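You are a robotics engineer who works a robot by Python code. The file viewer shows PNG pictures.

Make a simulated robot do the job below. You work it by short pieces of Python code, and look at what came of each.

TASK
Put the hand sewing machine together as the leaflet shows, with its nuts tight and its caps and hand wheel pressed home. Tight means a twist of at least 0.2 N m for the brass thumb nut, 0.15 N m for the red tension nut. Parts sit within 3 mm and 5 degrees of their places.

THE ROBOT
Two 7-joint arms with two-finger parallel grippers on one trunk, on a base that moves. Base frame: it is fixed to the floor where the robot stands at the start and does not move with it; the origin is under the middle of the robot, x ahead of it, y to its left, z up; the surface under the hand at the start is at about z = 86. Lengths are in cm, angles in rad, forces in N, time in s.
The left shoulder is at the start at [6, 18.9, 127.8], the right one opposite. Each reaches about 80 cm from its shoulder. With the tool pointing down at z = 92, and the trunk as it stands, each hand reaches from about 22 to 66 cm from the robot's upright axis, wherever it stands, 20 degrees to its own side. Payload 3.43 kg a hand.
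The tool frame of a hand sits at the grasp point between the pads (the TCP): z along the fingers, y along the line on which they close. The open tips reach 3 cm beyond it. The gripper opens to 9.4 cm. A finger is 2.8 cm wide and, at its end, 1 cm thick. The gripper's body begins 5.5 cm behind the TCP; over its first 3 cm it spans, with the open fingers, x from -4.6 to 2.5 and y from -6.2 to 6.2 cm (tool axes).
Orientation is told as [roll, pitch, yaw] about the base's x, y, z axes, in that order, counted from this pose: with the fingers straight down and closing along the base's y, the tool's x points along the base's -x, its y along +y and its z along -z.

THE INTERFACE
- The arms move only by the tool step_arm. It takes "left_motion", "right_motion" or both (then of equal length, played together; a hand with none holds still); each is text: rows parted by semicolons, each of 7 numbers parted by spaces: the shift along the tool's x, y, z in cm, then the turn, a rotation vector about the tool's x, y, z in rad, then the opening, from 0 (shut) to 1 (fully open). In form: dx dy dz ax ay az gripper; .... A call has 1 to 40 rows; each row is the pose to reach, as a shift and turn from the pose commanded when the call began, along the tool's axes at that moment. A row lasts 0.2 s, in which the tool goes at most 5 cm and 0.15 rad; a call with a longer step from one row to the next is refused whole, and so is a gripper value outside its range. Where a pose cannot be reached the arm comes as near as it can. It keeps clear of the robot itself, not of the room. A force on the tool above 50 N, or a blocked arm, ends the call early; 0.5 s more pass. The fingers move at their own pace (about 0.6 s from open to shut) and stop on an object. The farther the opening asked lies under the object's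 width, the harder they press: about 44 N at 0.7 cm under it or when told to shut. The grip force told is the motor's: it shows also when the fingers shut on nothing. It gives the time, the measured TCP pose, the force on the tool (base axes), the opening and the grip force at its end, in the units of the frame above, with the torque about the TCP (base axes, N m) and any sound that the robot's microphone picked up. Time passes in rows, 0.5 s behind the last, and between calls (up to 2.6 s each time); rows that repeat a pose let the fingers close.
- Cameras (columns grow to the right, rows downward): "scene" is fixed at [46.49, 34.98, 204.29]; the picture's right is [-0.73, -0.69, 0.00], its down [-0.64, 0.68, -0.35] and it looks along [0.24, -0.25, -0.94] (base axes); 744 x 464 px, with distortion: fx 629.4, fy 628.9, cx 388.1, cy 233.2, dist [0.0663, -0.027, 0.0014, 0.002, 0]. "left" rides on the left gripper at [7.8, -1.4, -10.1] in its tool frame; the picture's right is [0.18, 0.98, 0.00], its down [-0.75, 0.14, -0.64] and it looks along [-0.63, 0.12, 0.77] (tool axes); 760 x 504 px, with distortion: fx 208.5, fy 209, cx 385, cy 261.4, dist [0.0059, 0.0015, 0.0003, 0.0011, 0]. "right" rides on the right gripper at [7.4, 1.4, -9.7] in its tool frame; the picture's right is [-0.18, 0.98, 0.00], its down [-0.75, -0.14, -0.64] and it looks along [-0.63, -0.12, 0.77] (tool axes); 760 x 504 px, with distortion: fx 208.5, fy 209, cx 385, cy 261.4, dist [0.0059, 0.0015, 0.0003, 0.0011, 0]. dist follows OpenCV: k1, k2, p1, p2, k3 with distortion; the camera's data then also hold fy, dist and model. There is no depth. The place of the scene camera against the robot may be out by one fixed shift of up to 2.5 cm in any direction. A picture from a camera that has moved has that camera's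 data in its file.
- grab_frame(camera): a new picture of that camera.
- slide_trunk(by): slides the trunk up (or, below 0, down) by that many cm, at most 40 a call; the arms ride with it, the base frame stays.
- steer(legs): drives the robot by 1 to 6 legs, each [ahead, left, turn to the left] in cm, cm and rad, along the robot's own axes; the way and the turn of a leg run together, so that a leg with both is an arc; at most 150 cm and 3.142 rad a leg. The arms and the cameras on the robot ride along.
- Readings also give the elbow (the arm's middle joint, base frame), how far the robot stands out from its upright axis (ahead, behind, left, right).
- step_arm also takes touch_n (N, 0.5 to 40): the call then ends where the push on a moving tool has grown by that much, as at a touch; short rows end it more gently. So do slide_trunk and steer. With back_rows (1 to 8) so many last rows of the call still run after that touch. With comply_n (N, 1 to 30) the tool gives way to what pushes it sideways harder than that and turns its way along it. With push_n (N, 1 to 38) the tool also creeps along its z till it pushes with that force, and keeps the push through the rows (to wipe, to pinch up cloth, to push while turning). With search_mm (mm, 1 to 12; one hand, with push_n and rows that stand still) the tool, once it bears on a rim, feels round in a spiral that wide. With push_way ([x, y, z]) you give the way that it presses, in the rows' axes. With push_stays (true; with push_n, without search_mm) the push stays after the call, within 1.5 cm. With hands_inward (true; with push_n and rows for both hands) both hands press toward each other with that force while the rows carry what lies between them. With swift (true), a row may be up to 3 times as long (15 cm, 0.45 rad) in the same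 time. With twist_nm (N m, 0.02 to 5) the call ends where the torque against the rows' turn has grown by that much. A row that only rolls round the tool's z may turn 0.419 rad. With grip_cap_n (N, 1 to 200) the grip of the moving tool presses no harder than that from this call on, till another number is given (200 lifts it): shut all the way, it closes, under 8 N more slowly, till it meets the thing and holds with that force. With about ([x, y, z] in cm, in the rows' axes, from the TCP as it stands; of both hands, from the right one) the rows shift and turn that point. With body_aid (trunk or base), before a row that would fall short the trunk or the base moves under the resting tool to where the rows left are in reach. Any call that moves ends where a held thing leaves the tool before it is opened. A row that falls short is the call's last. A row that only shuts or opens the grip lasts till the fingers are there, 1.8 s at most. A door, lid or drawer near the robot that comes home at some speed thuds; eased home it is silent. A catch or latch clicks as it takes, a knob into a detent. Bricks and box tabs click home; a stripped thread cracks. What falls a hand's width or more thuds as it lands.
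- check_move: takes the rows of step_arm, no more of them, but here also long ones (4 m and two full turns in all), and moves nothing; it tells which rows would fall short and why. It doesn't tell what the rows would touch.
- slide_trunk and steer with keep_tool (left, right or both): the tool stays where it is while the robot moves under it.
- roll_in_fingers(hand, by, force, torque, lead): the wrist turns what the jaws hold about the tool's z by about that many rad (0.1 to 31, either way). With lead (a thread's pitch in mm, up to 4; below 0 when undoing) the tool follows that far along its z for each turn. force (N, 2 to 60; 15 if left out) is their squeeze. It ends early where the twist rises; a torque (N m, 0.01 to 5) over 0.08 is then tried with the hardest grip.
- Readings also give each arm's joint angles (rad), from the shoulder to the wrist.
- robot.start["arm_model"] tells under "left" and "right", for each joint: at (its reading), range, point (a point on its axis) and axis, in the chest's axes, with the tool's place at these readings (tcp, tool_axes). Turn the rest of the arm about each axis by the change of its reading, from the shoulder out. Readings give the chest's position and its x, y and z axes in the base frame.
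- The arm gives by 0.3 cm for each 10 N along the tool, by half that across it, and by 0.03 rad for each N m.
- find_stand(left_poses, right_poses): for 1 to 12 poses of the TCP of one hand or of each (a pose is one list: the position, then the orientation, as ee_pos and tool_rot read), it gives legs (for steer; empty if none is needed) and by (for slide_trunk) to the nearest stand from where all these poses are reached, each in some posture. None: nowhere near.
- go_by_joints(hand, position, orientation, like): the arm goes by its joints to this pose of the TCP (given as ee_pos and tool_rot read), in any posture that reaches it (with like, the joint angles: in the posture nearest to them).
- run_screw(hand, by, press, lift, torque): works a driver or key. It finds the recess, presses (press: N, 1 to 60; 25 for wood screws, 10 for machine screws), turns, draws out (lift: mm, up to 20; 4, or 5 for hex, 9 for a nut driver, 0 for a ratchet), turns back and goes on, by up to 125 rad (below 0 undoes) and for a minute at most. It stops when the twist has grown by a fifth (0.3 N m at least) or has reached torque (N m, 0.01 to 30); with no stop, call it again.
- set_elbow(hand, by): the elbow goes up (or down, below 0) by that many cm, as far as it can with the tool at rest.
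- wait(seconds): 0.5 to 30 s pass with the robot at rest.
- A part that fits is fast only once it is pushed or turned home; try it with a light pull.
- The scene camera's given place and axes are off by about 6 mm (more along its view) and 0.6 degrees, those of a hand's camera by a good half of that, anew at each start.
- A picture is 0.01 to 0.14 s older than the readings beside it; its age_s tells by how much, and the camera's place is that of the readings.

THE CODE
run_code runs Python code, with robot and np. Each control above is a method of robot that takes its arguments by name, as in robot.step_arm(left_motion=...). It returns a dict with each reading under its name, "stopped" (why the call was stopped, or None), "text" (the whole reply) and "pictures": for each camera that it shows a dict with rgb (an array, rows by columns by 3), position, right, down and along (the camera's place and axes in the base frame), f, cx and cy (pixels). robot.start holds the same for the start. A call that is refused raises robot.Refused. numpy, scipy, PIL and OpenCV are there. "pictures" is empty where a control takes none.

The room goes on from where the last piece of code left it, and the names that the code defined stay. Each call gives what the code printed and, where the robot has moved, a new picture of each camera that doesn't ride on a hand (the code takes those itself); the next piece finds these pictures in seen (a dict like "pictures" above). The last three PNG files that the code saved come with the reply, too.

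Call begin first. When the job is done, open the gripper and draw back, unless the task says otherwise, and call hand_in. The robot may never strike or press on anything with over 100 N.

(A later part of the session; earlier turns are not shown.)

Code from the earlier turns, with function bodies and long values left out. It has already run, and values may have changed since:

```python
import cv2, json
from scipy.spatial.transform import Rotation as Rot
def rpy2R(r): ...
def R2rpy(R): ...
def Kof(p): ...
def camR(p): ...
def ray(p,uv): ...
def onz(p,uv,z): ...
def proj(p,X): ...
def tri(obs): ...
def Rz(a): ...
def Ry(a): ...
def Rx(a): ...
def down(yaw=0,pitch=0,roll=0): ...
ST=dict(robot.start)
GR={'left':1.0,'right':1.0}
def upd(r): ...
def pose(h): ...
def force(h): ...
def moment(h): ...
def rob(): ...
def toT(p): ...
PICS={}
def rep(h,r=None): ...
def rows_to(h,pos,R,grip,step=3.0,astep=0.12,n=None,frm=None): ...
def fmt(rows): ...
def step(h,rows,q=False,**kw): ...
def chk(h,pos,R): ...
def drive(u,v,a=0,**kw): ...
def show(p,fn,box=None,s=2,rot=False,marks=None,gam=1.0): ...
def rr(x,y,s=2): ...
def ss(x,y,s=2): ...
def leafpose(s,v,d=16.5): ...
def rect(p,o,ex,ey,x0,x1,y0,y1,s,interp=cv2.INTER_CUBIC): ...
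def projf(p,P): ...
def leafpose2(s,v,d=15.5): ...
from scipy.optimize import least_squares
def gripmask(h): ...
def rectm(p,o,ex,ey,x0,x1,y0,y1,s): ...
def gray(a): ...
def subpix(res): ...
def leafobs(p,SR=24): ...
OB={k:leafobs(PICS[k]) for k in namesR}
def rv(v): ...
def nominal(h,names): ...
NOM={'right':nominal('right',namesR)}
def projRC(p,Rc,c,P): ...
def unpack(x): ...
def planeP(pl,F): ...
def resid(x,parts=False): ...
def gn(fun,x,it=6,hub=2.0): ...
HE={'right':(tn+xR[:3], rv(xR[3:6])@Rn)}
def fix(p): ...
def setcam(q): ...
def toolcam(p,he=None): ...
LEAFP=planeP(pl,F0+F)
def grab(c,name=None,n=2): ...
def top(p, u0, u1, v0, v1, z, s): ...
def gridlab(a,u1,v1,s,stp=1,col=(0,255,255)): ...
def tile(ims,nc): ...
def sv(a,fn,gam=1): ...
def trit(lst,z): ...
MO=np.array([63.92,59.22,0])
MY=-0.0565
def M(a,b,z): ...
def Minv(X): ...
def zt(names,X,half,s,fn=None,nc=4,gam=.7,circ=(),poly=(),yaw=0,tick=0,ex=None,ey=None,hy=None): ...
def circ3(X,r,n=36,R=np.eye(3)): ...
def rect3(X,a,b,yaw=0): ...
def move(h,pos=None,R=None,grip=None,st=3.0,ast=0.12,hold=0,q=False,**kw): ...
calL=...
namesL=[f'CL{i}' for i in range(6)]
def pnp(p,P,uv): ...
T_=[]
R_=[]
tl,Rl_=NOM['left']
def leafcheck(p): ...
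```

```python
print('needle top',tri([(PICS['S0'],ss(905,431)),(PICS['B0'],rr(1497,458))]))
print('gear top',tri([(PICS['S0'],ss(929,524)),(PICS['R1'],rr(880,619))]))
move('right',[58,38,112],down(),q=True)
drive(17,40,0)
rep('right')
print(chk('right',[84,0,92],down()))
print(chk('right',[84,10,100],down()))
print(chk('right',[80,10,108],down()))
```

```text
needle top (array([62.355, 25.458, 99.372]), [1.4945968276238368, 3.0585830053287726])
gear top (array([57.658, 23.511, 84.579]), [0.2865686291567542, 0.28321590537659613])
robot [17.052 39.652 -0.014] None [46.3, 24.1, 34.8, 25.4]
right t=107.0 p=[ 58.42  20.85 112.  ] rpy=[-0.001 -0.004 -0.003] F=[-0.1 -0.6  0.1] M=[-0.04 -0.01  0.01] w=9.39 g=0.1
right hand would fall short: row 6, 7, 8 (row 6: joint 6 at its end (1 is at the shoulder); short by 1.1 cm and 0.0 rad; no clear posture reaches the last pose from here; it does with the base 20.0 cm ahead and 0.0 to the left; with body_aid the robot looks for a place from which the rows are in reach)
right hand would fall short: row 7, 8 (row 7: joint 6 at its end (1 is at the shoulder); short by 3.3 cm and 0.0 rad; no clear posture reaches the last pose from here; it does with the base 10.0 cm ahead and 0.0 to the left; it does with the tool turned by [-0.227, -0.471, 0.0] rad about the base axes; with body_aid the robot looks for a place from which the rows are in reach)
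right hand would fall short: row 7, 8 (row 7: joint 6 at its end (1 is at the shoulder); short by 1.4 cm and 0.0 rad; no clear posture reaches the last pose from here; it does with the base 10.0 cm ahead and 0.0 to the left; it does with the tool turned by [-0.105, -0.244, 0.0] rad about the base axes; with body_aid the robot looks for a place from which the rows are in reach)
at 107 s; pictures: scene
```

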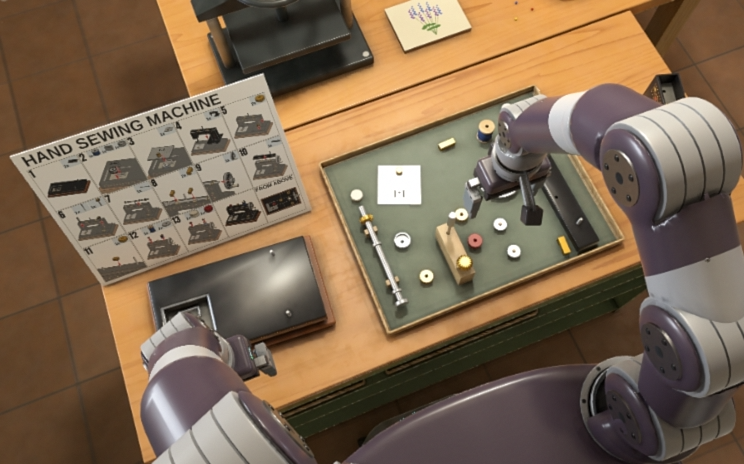

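```python
vs=[((62,33,107),0,0),((62,20,107),0,0),((62,6,107),0,0),((74,6,107),0,-0.1),((74,20,107),0,-0.1),((74,33,107),0,-0.1)]
for i,(c,y,pt) in enumerate(vs):
    move('right',c,down(y,pt),q=True); grab('right',f'T{i}',n=3)
print('needle top',tri([(PICS['S0'],ss(905,431)),(PICS['B0'],rr(1497,458))]))
sv(tile([gridlab(top(PICS[f'T{i}'],47,89,-9,45,87,14),89,45,14,4) for i in (0,1,2,3)],2),'a.png',.9)
show(PICS['T1'],'r.png',box=(100,0,700,320),s=2.6,rot=True)
show(PICS['T3'],'r2.png',box=(100,0,700,320),s=2.6,rot=True)
```

```text
needle top (array([62.355, 25.458, 99.372]), [1.4945968276238368, 3.0585830053287726])
at 117 s; pictures: scene, a.png, r.png, r2.png
```

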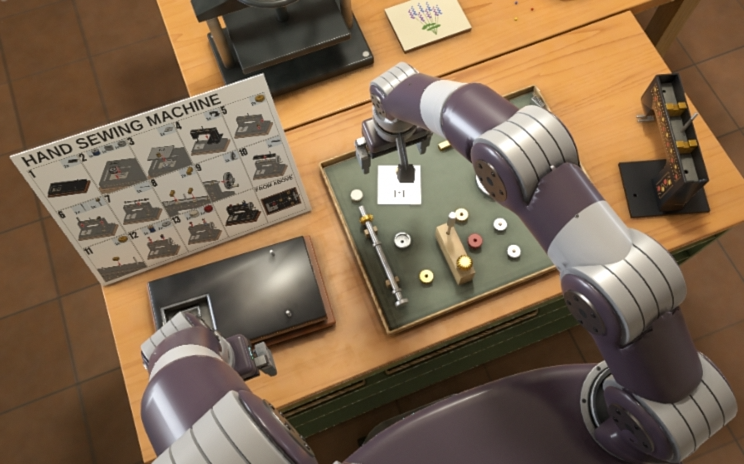

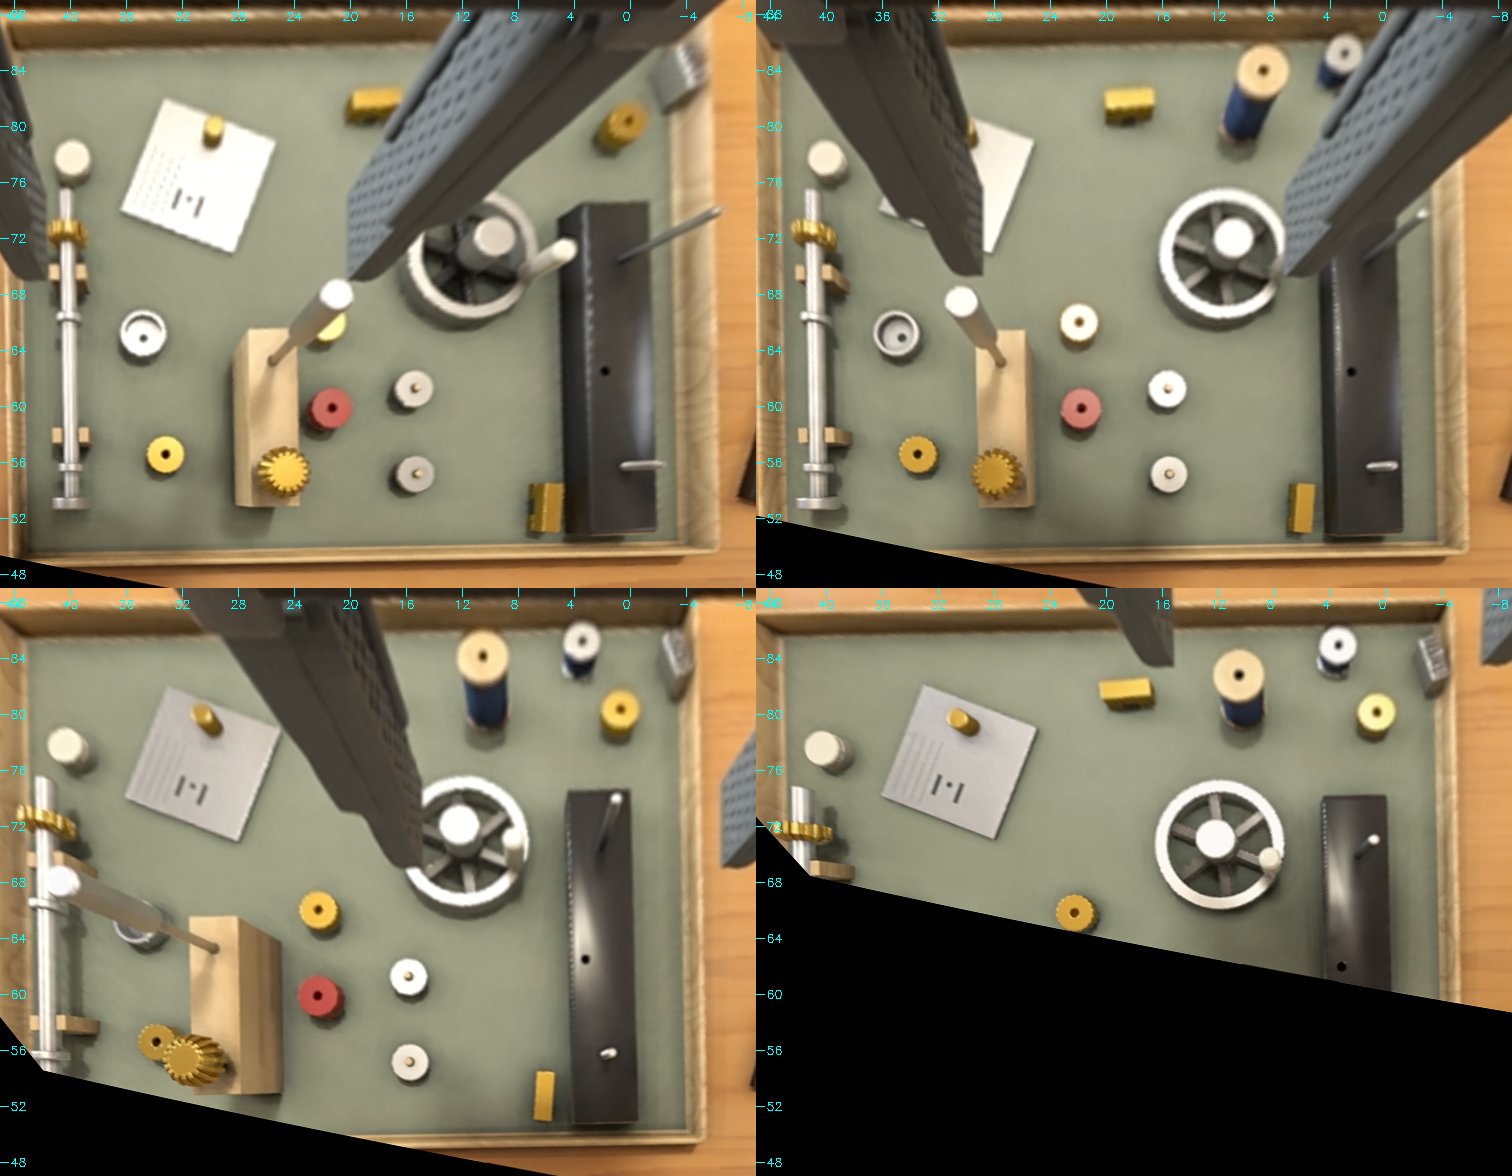

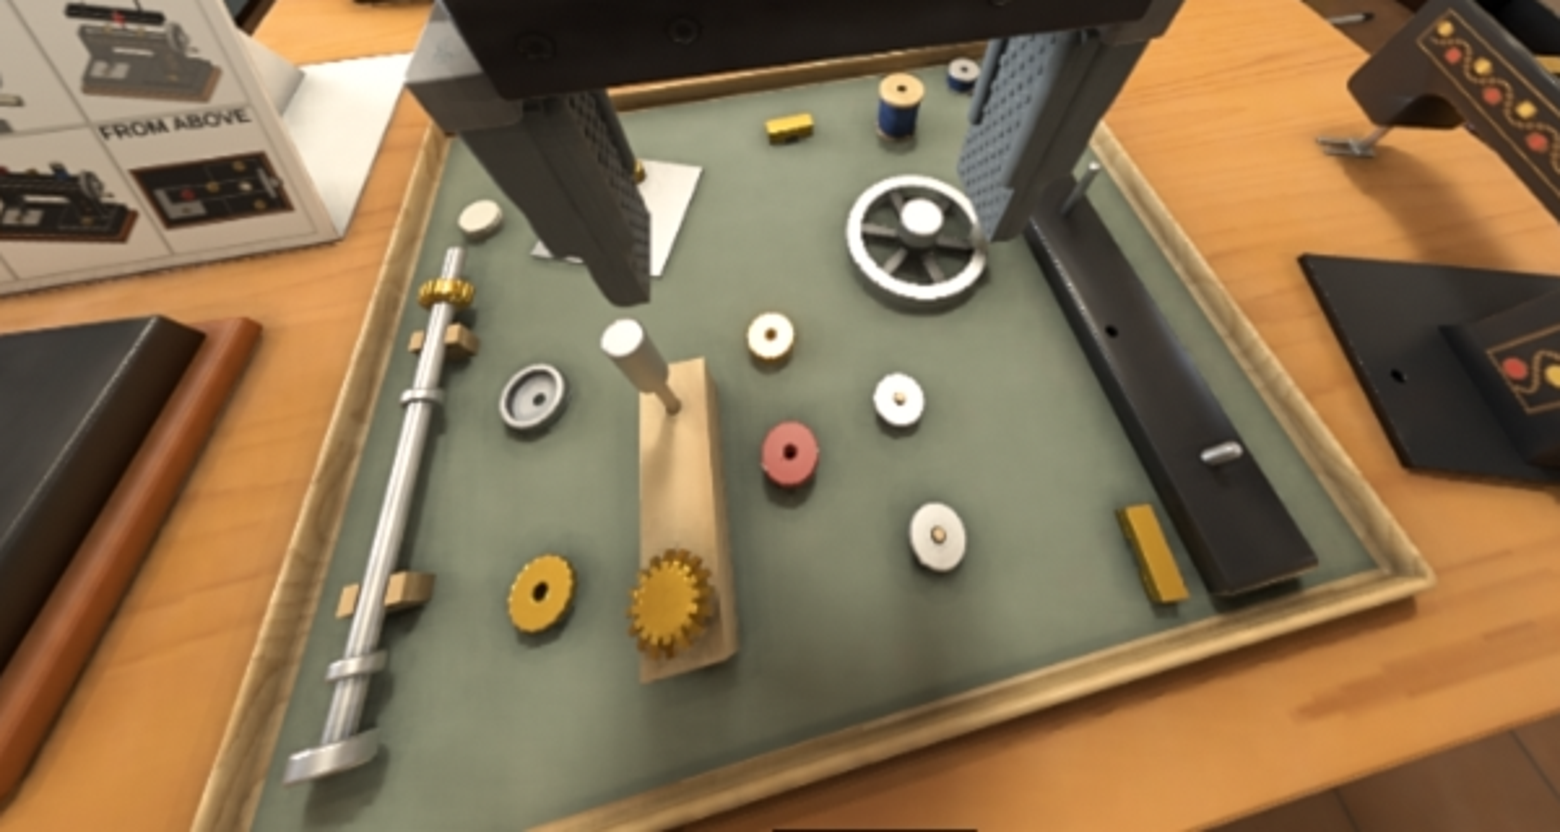

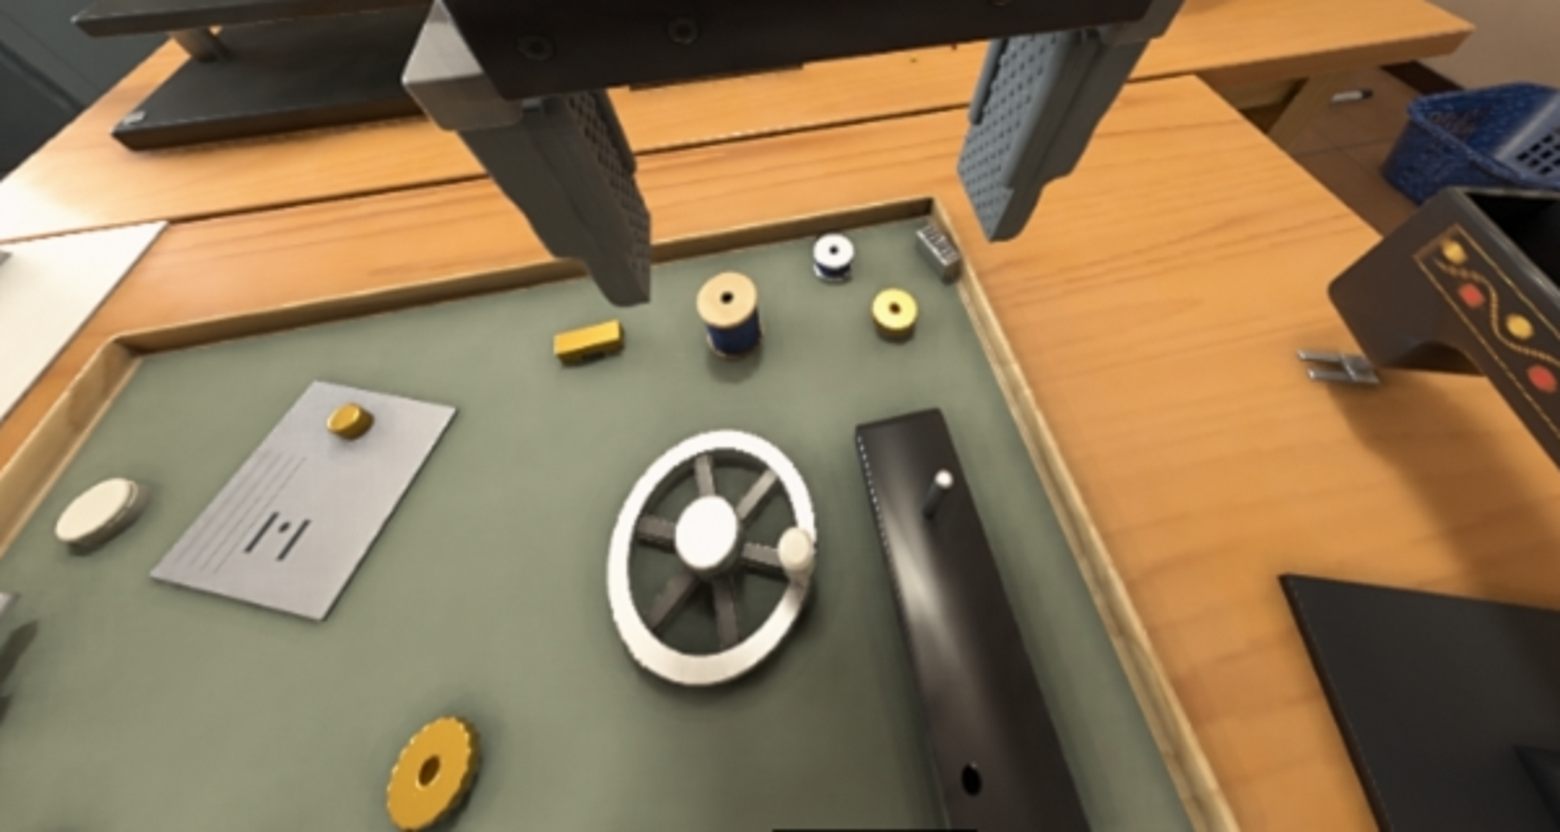

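```python
FE={'needle':[(0,336,294),(1,205,301),(2,62,292)],'gear':[(0,284,471),(1,240,473),(2,187,472)],'case':[(0,143,333),(1,140,333)],
'nut1':[(0,165,454),(1,161,454),(2,156,454)],'nut2':[(1,323,322),(2,318,322),(3,318,325)],'nut3':[(0,629,120),(2,620,121),(3,621,124)],
'red':[(0,332,408),(1,325,408),(2,317,408)],'disc1':[(0,417,387),(1,412,388),(2,408,388)],'disc2':[(0,418,473),(1,413,474),(2,410,474)],
'spool':[(1,507,70),(2,483,68),(3,483,87)],'bobbin':[(1,589,52),(2,582,53),(3,582,57)],'dog':[(0,688,66),(2,675,63),(3,677,67)],
'knob':[(0,213,126),(2,203,126),(3,203,130)],'cap':[(0,72,158),(1,69,158),(2,65,157),(3,65,160)],'hub':[(0,494,237),(1,477,239),(2,459,238),(3,459,251)],
'handle':[(0,564,250),(2,513,252),(3,514,271)],'chole':[(0,605,371),(1,595,371),(2,585,371),(3,586,379)],'clong':[(0,717,212),(1,667,213),(2,617,210),(3,618,252)],'cshort':[(0,660,464),(1,638,466),(2,612,465)],
'bc1':[(0,552,507),(1,547,507),(2,545,508)],'bc2':[(0,377,98),(1,373,99),(3,370,100)],'platecorner':[(0,234,252),(1,234,252),(2,239,253),(3,239,251)],'trayFR':[(0,719,552),(1,712,552),(2,705,553)],'blocktop':[(0,273,361),(1,245,363),(2,215,361)],'shaftend':[(0,67,188),(1,55,190),(2,43,190)]}
PT={}
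for k,l in FE.items():
    X,e=trit([(f'T{i}',89-y/14,45-x/14) for i,x,y in l],87); PT[k]=X; print(k,X,e)
zt(['T0','T1','T5','T4'],PT['case'],3,60,'a.png',circ=[1.6],tick=1)
zt(['T0','T1','T2','T3','T4','T5'],PT['dog'],4,45,'b.png',tick=1,nc=3)
```

```text
needle [61.994 26.651 99.854] [0.3 0.1 0.5]
gear [54.984 26.654 93.237] [0.5 1.2 1.5]
case [65.032 34.781 87.497] [0. 0.]
nut1 [56.508 33.238 87.707] [0.1 0.2 0.2]
nut2 [65.738 21.936 87.7  ] [0.1 0.2 0.4]
nut3 [79.805  0.834 87.667] [0.1 0.2 0.2]
red [59.626 21.783 88.171] [0.1 0.2 0.1]
disc1 [61.137 15.68  87.706] [0.3 0.2 0.2]
disc2 [55.139 15.572 87.627] [0.4 0.4 0.3]
spool [80.702 10.179 90.435] [0.  0.1 0.1]
bobbin [84.212  3.567 88.029] [0.2 0.2 0.1]
dog [83.43  -2.913 88.024] [0.6 0.3 0.6]
knob [79.322 29.906 87.783] [0. 0. 0.]
cap [77.333 39.768 87.526] [0.1 0.1 0.2 0.1]
hub [70.487 11.815 89.58 ] [0.2 0.2 0.2 0.4]
handle [69.031  8.241 90.596] [0.3 0.5 0.3]
chole [62.073  3.408 88.512] [0.1 0.2 0.2 0.3]
clong [69.645  2.365 93.483] [0.4 0.3 0.2 0.1]
cshort [55.559  1.983 90.505] [0.7 0.7 0.3]
bc1 [52.78   6.125 87.531] [0.4 0.7 0.6]
bc2 [81.517 18.378 87.517] [0.1 0.2 0.3]
platecorner [71.191 28.256 86.591] [0.4 0.8 0.3 0.5]
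trayFR [49.701 -4.886 88.108] [0.2 0.5 0.7]
blocktop [61.926 26.698 91.073] [0.1 0.2 0.1]
shaftend [74.155 39.867 88.874] [0.4 0.2 0.4]
at 117 s; pictures: a.png, b.png
```

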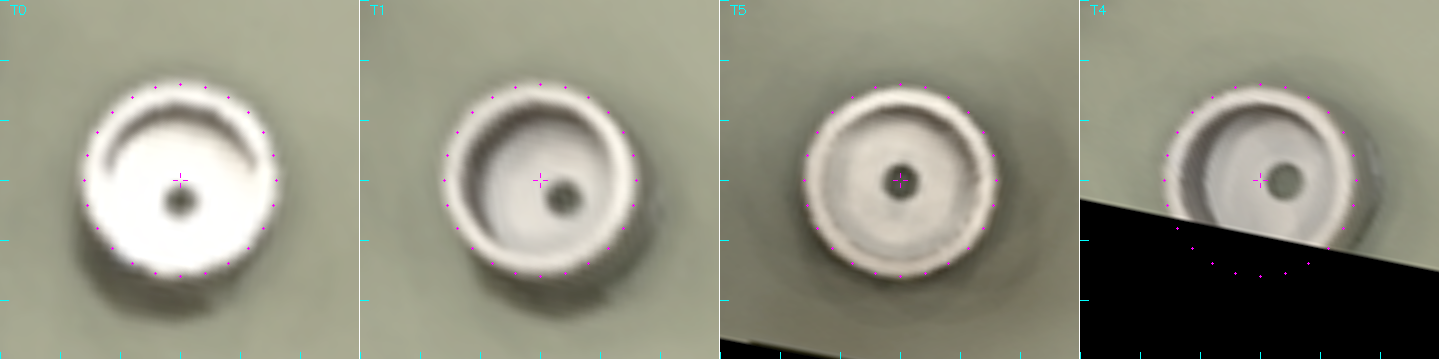

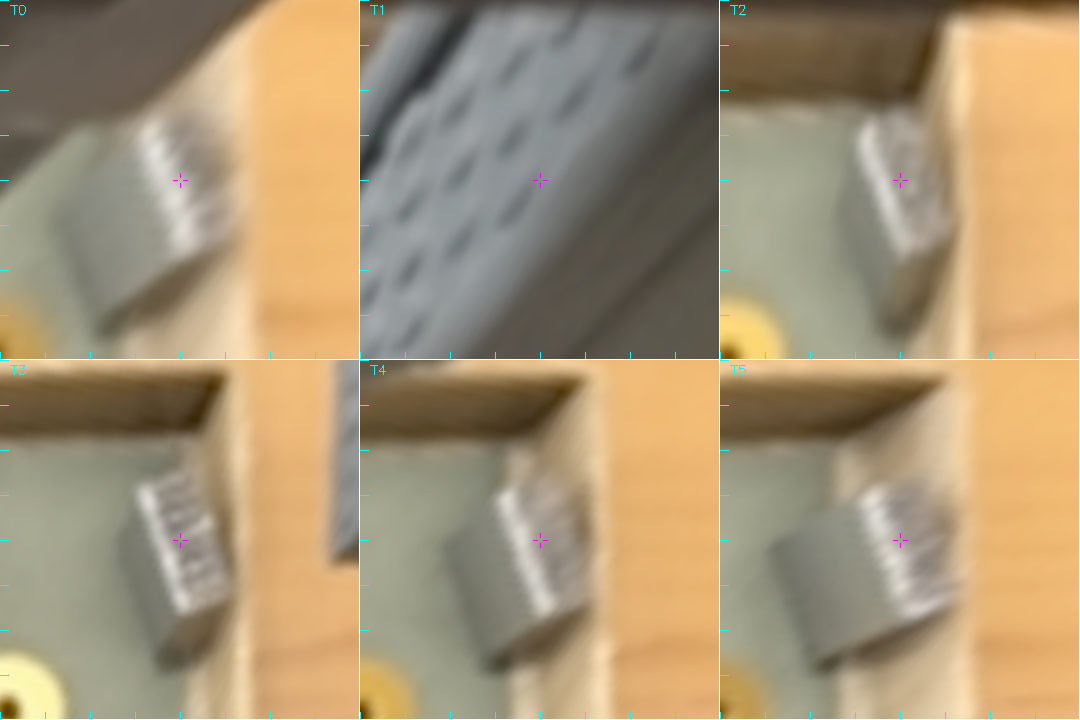

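```python
p=toolcam(PICS['T3'])
zt([p],[1.35,0,-2],8,70,'a.png',ex=[0,-1,0],ey=[0,0,1],tick=1,gam=.6,hy=6)
zt([p],[2.5,0,-7],8,60,'b.png',ex=[0,-1,0],ey=[0,0,1],tick=1,gam=.5,hy=7)
drive(16,68,0)
move('left',[42,104,120],down(),q=True)
rep('right')
```

```text
robot [16.443 68.388 -0.017] None [61.3, 24.3, 34.6, 27.1]
right t=120.5 p=[ 73.17  61.28 107.2 ] rpy=[ 0.002 -0.103 -0.006] F=[-0.8  0.1 -0.4] M=[-0.01  0.   -0.02] w=9.39 g=0.0
at 121 s; pictures: scene, a.png, b.png
```

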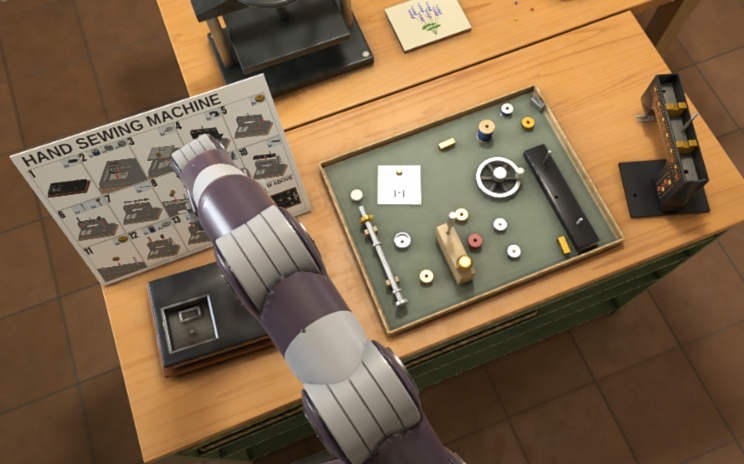

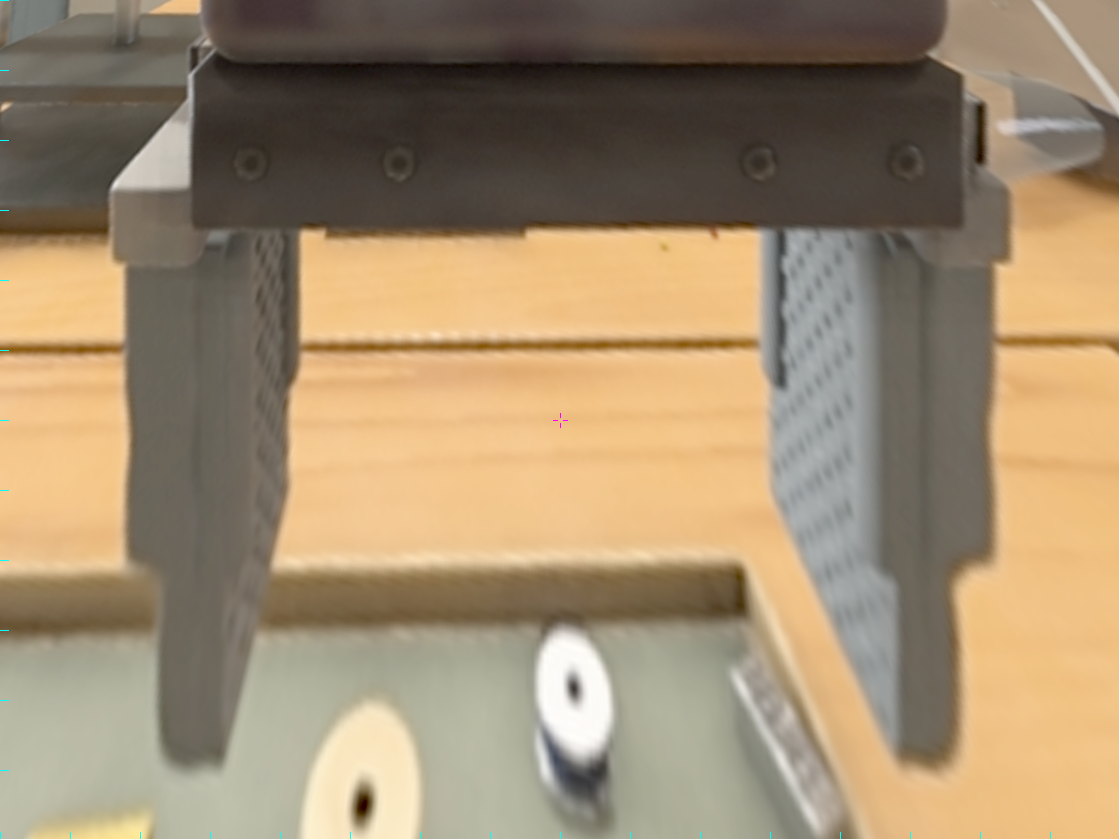

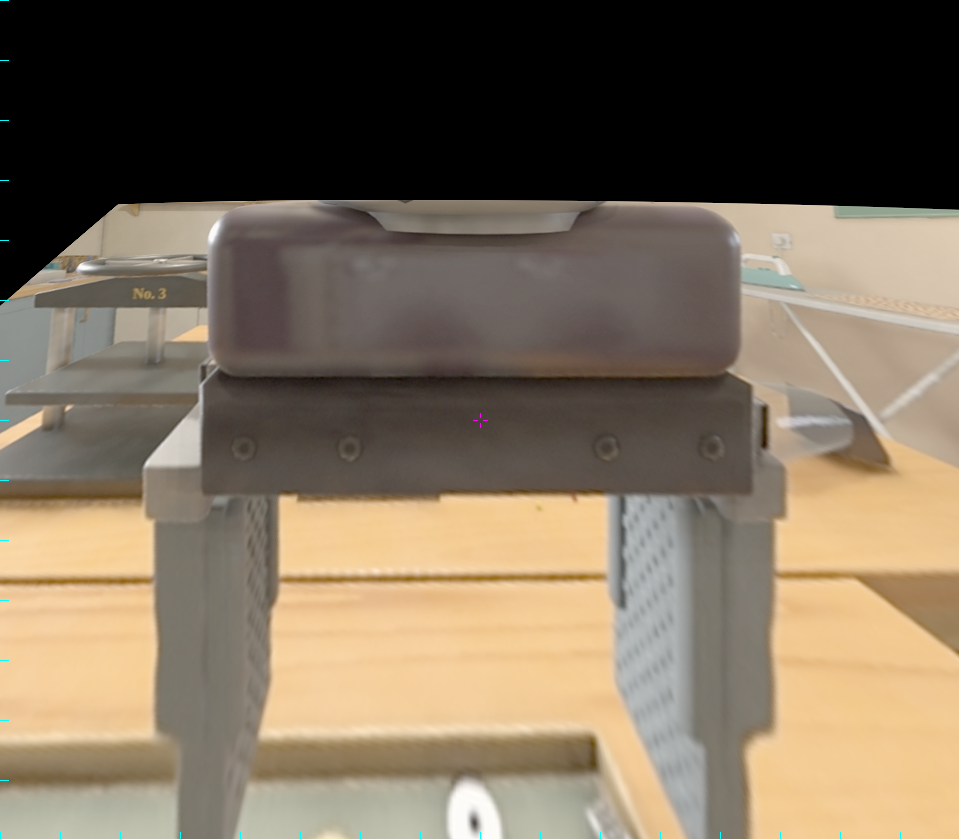

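```python
def est(h):
    p=grab(h,n=1); return p['tcp'],p['R']
def nudge(h,d=(0,0,0),rot=(0,0,0),grip=None,n=None,hold=0,st=1.0,q=True,**kw):
    # world shift d and world rotation vector rot, relative to commanded pose
    _,R=pose(h); dl=R.T@np.array(d,float); rl=R.T@np.array(rot,float); g=GR[h] if grip is None else grip
    if n is None: n=max(1,int(np.ceil(max(np.linalg.norm(dl)/st,np.linalg.norm(rl)/0.1))))
    rows=[list(dl*i/n)+list(rl*i/n)+[g] for i in range(1,n+1)]; rows+=[rows[-1]]*hold
    return step(h,rows,q=q,**kw)
def settle(h,pos,R,tol=0.07,atol=0.006,it=5,zt_=0.12,q=False):
    for i in range(it):
        p,Rc=est(h); e=np.array(pos)-p; er=Rot.from_matrix(R@Rc.T).as_rotvec()
        if np.linalg.norm(e[:2])<tol and abs(e[2])<zt_ and np.linalg.norm(er)<atol: break
        if np.linalg.norm(e)>1.2: raise RuntimeError(f'settle far {e}')
        k=1.0 if i==0 else 0.7
        nudge(h,e*k,er*k)
    else:
        p,Rc=est(h); e=np.array(pos)-p; er=Rot.from_matrix(R@Rc.T).as_rotvec()
    if not q: print(f'settled({i}) err',(-e).round(3),(-er).round(4))
    return p,Rc
def goto(h,pos,R,grip=None,st=3.0,**kw):
    move(h,pos,R,grip,st=st,q=True); return settle(h,pos,R,**kw)
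def W(w): return float(np.clip(w/9.4,0,1))
def grip(h,g,cap=None,n=6):
    kw={} if cap is None else {'grip_cap_n':cap}
    return step(h,[[0,0,0,0,0,0,g]]*n,**kw)
Hh='right'
X=PT['case']; Rg=down(-np.pi/2)
move(Hh,[X[0],X[1]+3,107],Rg,grip=W(5.0),q=True)
goto(Hh,[X[0],X[1],93.0],Rg)
p=grab(Hh,'C1',n=3); show(p,'r.png',box=(200,0,600,300),s=3,rot=True,marks=[X])
zt(['C1','T5'],X,3,80,'a.png',circ=[1.58],tick=1)
```

```text
settled(3) err [ 0.032  0.006 -0.112] [-0.001  0.003  0.001]
at 127 s; pictures: scene, r.png, a.png
```

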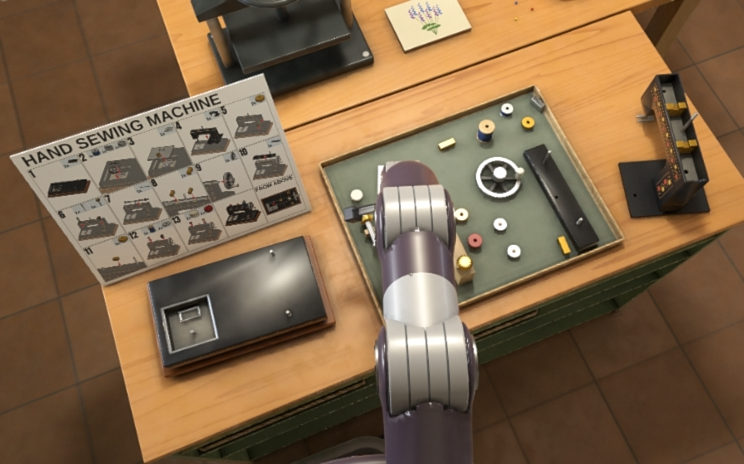

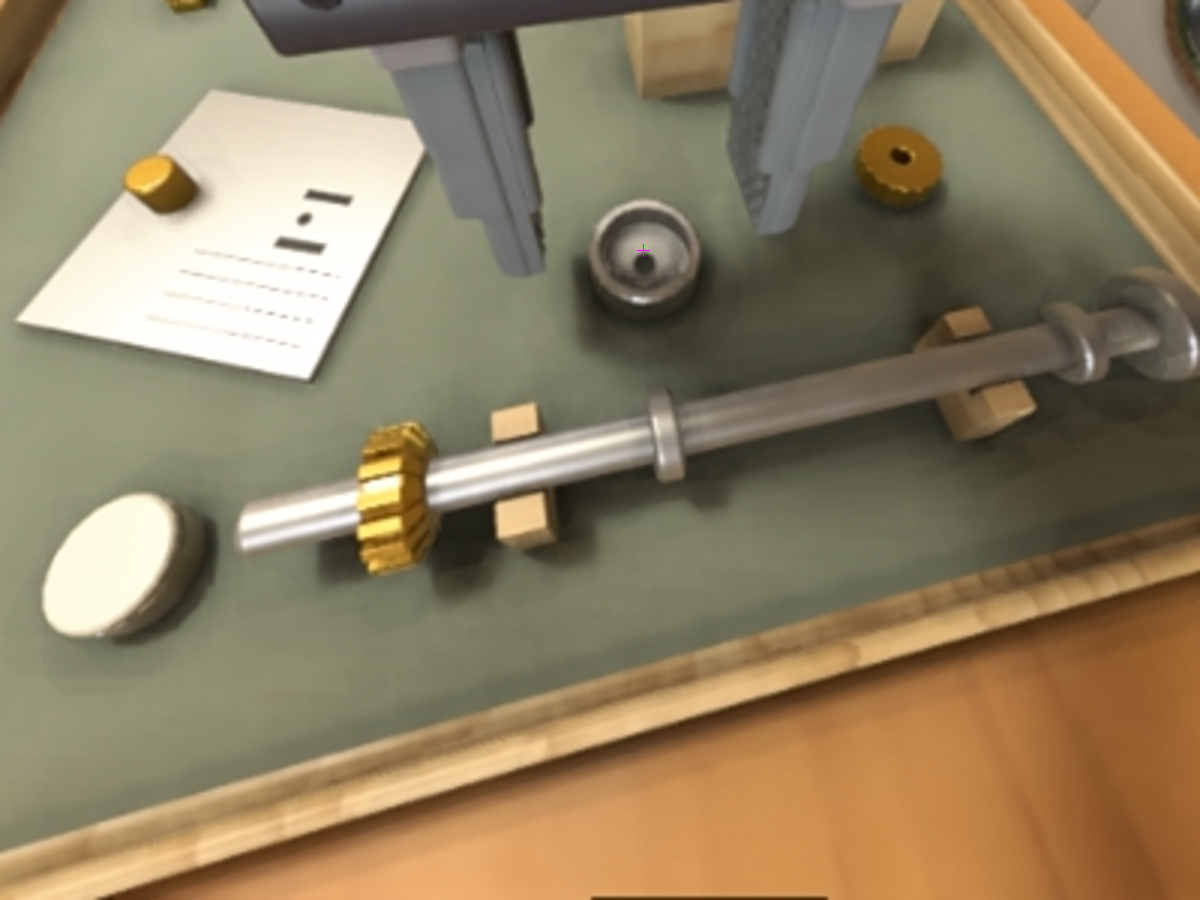

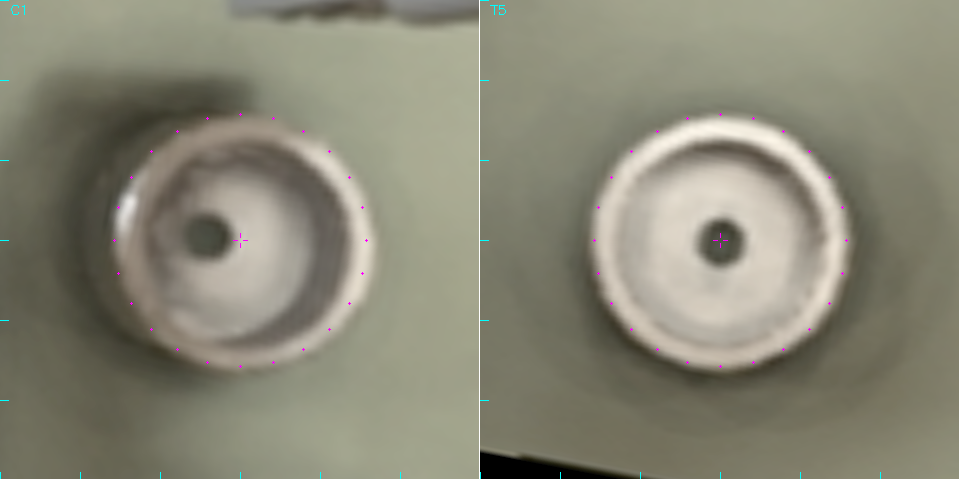

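```python
X=np.array([65.02,34.77,87.6])
move(Hh,[X[0],X[1],90.2],Rg,grip=W(4.4),st=1.0,q=True); settle(Hh,[X[0],X[1],90.2],Rg)
r=nudge(Hh,[0,0,-1.4],st=0.1,touch_n=3,q=False)
print(est(Hh)[0])
```

```text
settled(4) err [ 0.004 -0.045 -0.129] [-0.003 -0.002 -0.   ]
right t=133.8 p=[65.08 34.84 89.36] rpy=[ 0.002 -0.003 -1.572] F=[-0.6 -0.4  0.9] M=[-0.    0.01  0.03] w=4.4 g=0.1 STOP:stopped in row 11 (right hand): the force on the tool changed by as much as was asked; the commanded pose now lies on the row's line, as far along as the tool got | right joints allow a turn about the tool's z of: [1.745, -4.189] / stopped in row 11 (right hand): the force on the tool changed by as much as was asked; the commanded pose now lies on the row's line, as far along as the tool got
[65.082 34.796 89.338]
at 134 s; pictures: scene
```

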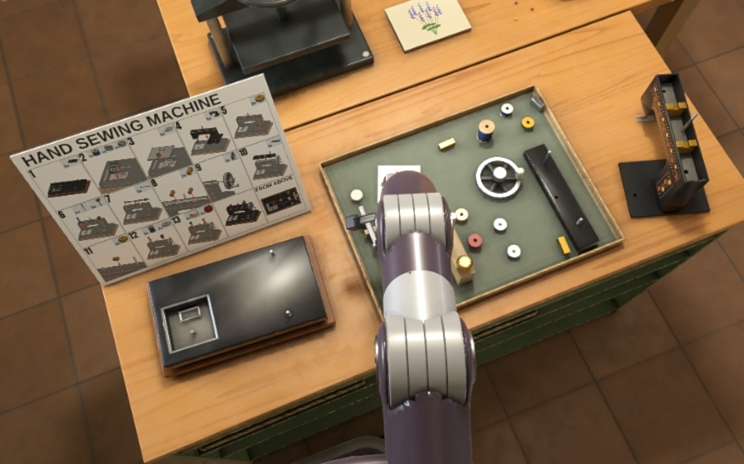

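```python
def rep(h,r=None):
    p,R=pose(h)
    s=f"{h} t={ST['time_s']} p={p.round(2)} rpy={R2rpy(R).round(3)} F={force(h).round(1)} M={moment(h).round(2)} w={ST[h+'_gripper_width']} g={ST[h+'_grip_force']}"
    if r is not None:
        ex=[l for l in r['text'].split('\n') if not any(l.startswith(k) for k in ('time_s','left_','right_','trunk travel','robot x','stands out','chest ','right joints allow','left joints allow'))]
        if r.get('stopped') and not any(str(r['stopped'])[:30] in l for l in ex): s+=f" STOP:{r['stopped']}"
        if ex: s+=' | '+' / '.join(ex)
    print(s)
ZF=89.34
nudge(Hh,[0,0,0.25]); settle(Hh,[X[0],X[1],ZF+0.25],Rg)
grip(Hh,0,cap=20,n=8)
pg=grab(Hh,'C2',n=3); print(pg['tcp'])
nudge(Hh,[0,0,4],q=False)
p=grab(Hh,'C3',n=3)
def inhand(names,X,half,s,fn,**kw):
    return zt([toolcam(PICS[k] if isinstance(k,str) else k) for k in names],X,half,s,fn,ex=[0,-1,0],ey=[1,0,0],**kw)
inhand(['C2','C3'],[0,0,pg['tcp'][2]-87.6],3,80,'a.png',circ=[1.58],tick=1)
show(p,'r.png',box=(300,100,500,300),s=5,rot=True)
```

```text
settled(4) err [ 0.004 -0.181  0.104] [ 0.002 -0.007 -0.002]
right t=139.3 p=[65.17 34.7  89.61] rpy=[ 0.005  0.001 -1.572] F=[-0.5 -0.8  0.3] M=[ 0.03  0.   -0.02] w=3.13 g=16.8
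[65.148 34.7   89.625]
right t=140.5 p=[65.2  34.68 93.69] rpy=[ 0.007  0.001 -1.572] F=[-0.2 -0.5 -0.4] M=[ 0.04 -0.01  0.01] w=3.13 g=17.7
at 141 s; pictures: scene, a.png, r.png
```

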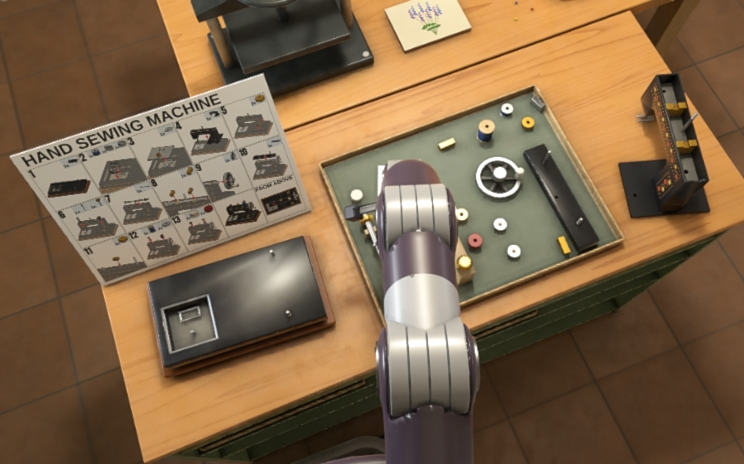

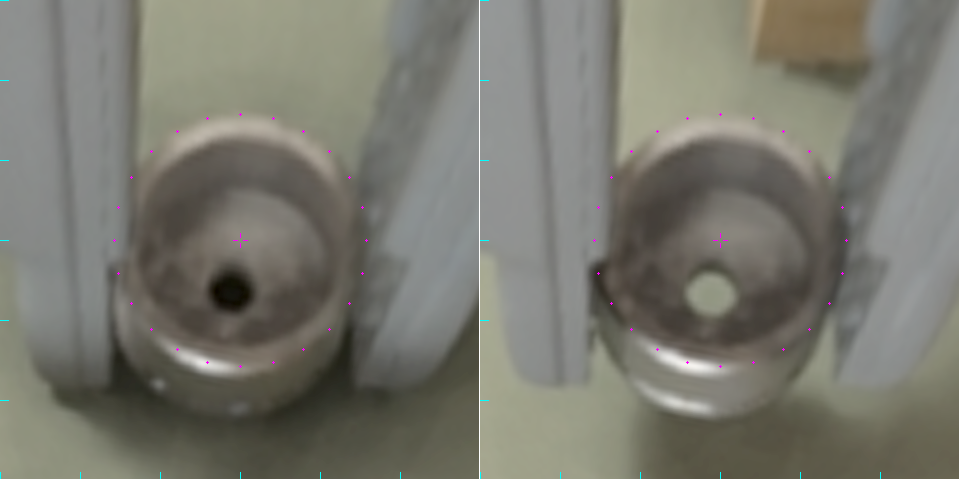

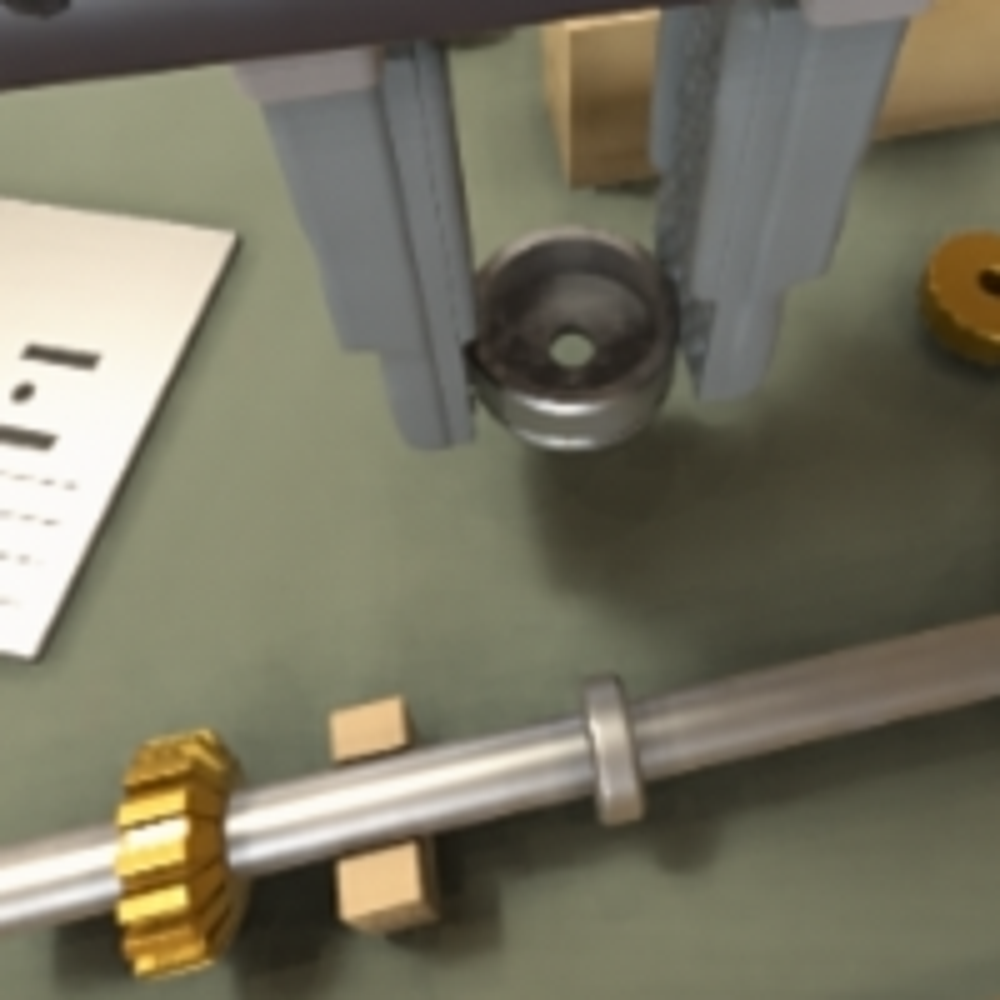

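```python
def vshift(p0,p1,X,half=4,s=30):
    # apparent motion of camera between p0 and p1, from a patch on plane z=X[2], assuming no turn
    q=dict(p0); q['rgb']=p1['rgb']
    a=top(p0,X[0]-half,X[0]+half,X[1]-half,X[1]+half,X[2],s); b=top(q,X[0]-half-1.5,X[0]+half+1.5,X[1]-half-1.5,X[1]+half+1.5,X[2],s)
    r=subpix(cv2.matchTemplate(gray(b),gray(a),cv2.TM_CCOEFF_NORMED))
    return np.array([(r[1]-1.5*s)/s,(r[0]-1.5*s)/s])
XP=np.array([73.5,32,86.6])
p0=grab(Hh); cum=np.zeros(2)
for d in [(0.1,0)]*4+[(-0.1,0)]*4+[(0,0.1)]*4+[(0,-0.1)]*4:
    nudge(Hh,[d[0],d[1],0]); cum+=d; p=grab(Hh); a=vshift(p0,p,XP,2.5)
    upd(robot.wait(seconds=1.0)); p2=grab(Hh); b=vshift(p0,p2,XP,2.5)
    print(cum.round(2),'vis',a.round(2),b.round(2),'read',(p['tcp']-p0['tcp']).round(2),(p2['tcp']-p0['tcp']).round(2),ST['right_joint angles'])
```

```text
[0.1 0. ] vis [ 0.1 -0. ] [ 0.12 -0.01] read [ 0.03  0.07 -0.01] [0.03 0.07 0.  ] [0.307, 1.018, 0.475, 1.141, 0.005, 0.504, 1.243]
[0.2 0. ] vis [ 0.12 -0.01] [ 0.12 -0.01] read [0.02 0.08 0.  ] [0.02 0.08 0.  ] [0.307, 1.018, 0.475, 1.141, 0.005, 0.504, 1.243]
[0.3 0. ] vis [ 0.28 -0.06] [ 0.29 -0.08] read [ 0.22 -0.06  0.05] [ 0.22 -0.06  0.05] [0.307, 1.021, 0.469, 1.136, 0.005, 0.51, 1.243]
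[0.4 0. ] vis [ 0.3  -0.03] [ 0.34 -0.05] read [ 0.3  -0.   -0.06] [ 0.31 -0.01 -0.04] [0.307, 1.025, 0.468, 1.131, 0.005, 0.511, 1.243]
[0.3 0. ] vis [ 0.34 -0.06] [ 0.32 -0.05] read [0.31 0.04 0.05] [0.29 0.05 0.04] [0.305, 1.023, 0.469, 1.134, 0.005, 0.511, 1.243]
[0.2 0. ] vis [ 0.19 -0.12] [ 0.17 -0.1 ] read [ 0.13 -0.01  0.11] [0.13 0.   0.11] [0.307, 1.018, 0.473, 1.141, 0.005, 0.506, 1.241]
[0.1 0. ] vis [ 0.02 -0.  ] [ 0.03 -0.  ] read [-0.11  0.05  0.02] [-0.11  0.04  0.03] [0.307, 1.014, 0.476, 1.145, 0.005, 0.501, 1.241]
[0. 0.] vis [ 0.01 -0.  ] [0.01 0.  ] read [-0.14  0.07  0.07] [-0.14  0.07  0.07] [0.307, 1.012, 0.478, 1.148, 0.005, 0.501, 1.243]
[0.  0.1] vis [-0.07  0.14] [-0.07  0.14] read [-0.22  0.28 -0.03] [-0.21  0.27 -0.02] [0.304, 1.005, 0.482, 1.154, 0.005, 0.496, 1.244]
[0.  0.2] vis [-0.06  0.13] [-0.07  0.14] read [-0.21  0.27 -0.02] [-0.21  0.27 -0.02] [0.304, 1.005, 0.482, 1.154, 0.005, 0.496, 1.244]
[0.  0.3] vis [-0.09  0.3 ] [-0.1  0.3] read [-0.21  0.47  0.07] [-0.22  0.47  0.07] [0.302, 1.004, 0.483, 1.157, 0.005, 0.494, 1.248]
[0.  0.4] vis [-0.03  0.42] [-0.02  0.42] read [ 0.03  0.54 -0.04] [ 0.03  0.54 -0.04] [0.298, 1.009, 0.482, 1.152, 0.005, 0.496, 1.25]
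[0.  0.3] vis [-0.06  0.35] [-0.07  0.33] read [-0.14  0.41  0.02] [-0.15  0.4   0.02] [0.3, 1.005, 0.482, 1.155, 0.005, 0.494, 1.248]
[0.  0.2] vis [-0.02  0.2 ] [-0.08  0.26] read [-0.1   0.35  0.16] [-0.17  0.4   0.01] [0.302, 1.007, 0.482, 1.154, 0.005, 0.496, 1.246]
[0.  0.1] vis [-0.03  0.13] [-0.04  0.13] read [-0.13  0.29  0.04] [-0.13  0.29  0.03] [0.304, 1.007, 0.48, 1.152, 0.005, 0.497, 1.244]
[0. 0.] vis [-0.03  0.07] [-0.03  0.07] read [-0.16  0.12  0.01] [-0.16  0.13  0.  ] [0.305, 1.011, 0.478, 1.148, 0.005, 0.499, 1.243]
at 164 s; pictures: scene
```

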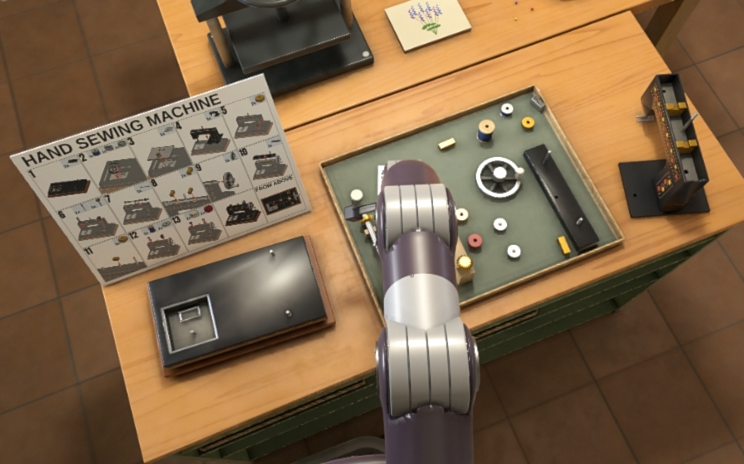

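```python
def settle(h,pos,R,tol=0.1,atol=0.008,it=3,zt_=0.15,q=False):
    for i in range(it+1):
        p,Rc=est(h); e=np.array(pos)-p; er=Rot.from_matrix(R@Rc.T).as_rotvec()
        if i==it or (np.linalg.norm(e[:2])<tol and abs(e[2])<zt_ and np.linalg.norm(er)<atol): break
        if np.linalg.norm(e)>1.2: raise RuntimeError(f'settle far {e}')
        k=[0.85,0.55,0.4,0.4,0.4][i]
        nudge(h,e*k,er*k,hold=1)
    if not q: print(f'settled({i}) err',(-e).round(3),(-er).round(4))
    return p,Rc
def goto(h,pos,R,grip=None,st=3.0,**kw):
    move(h,pos,R,grip,st=st,q=True,hold=2); return settle(h,pos,R,**kw)
PIN=np.array([61.676,76.925,90.17]); RM=down(MY)
move(Hh,[65,38,105],Rg,q=True)
move(Hh,[PIN[0],PIN[1],104],RM,q=True)
goto(Hh,[PIN[0],PIN[1],98.0],RM)
p=grab(Hh,'C4',n=3)
show(p,'r.png',box=(300,60,500,260),s=5,rot=True,marks=[PIN])
zt(['C4'],PIN,2,120,'a.png',circ=[0.27],tick=.5,yaw=MY)
print(ST['right_joint angles'])
```

```text
settled(3) err [0.083 0.067 0.067] [ 0.003 -0.001  0.   ]
[-0.621, 0.988, 0.408, 1.094, 0.003, 0.649, 0.656]
at 171 s; pictures: scene, r.png, a.png
```

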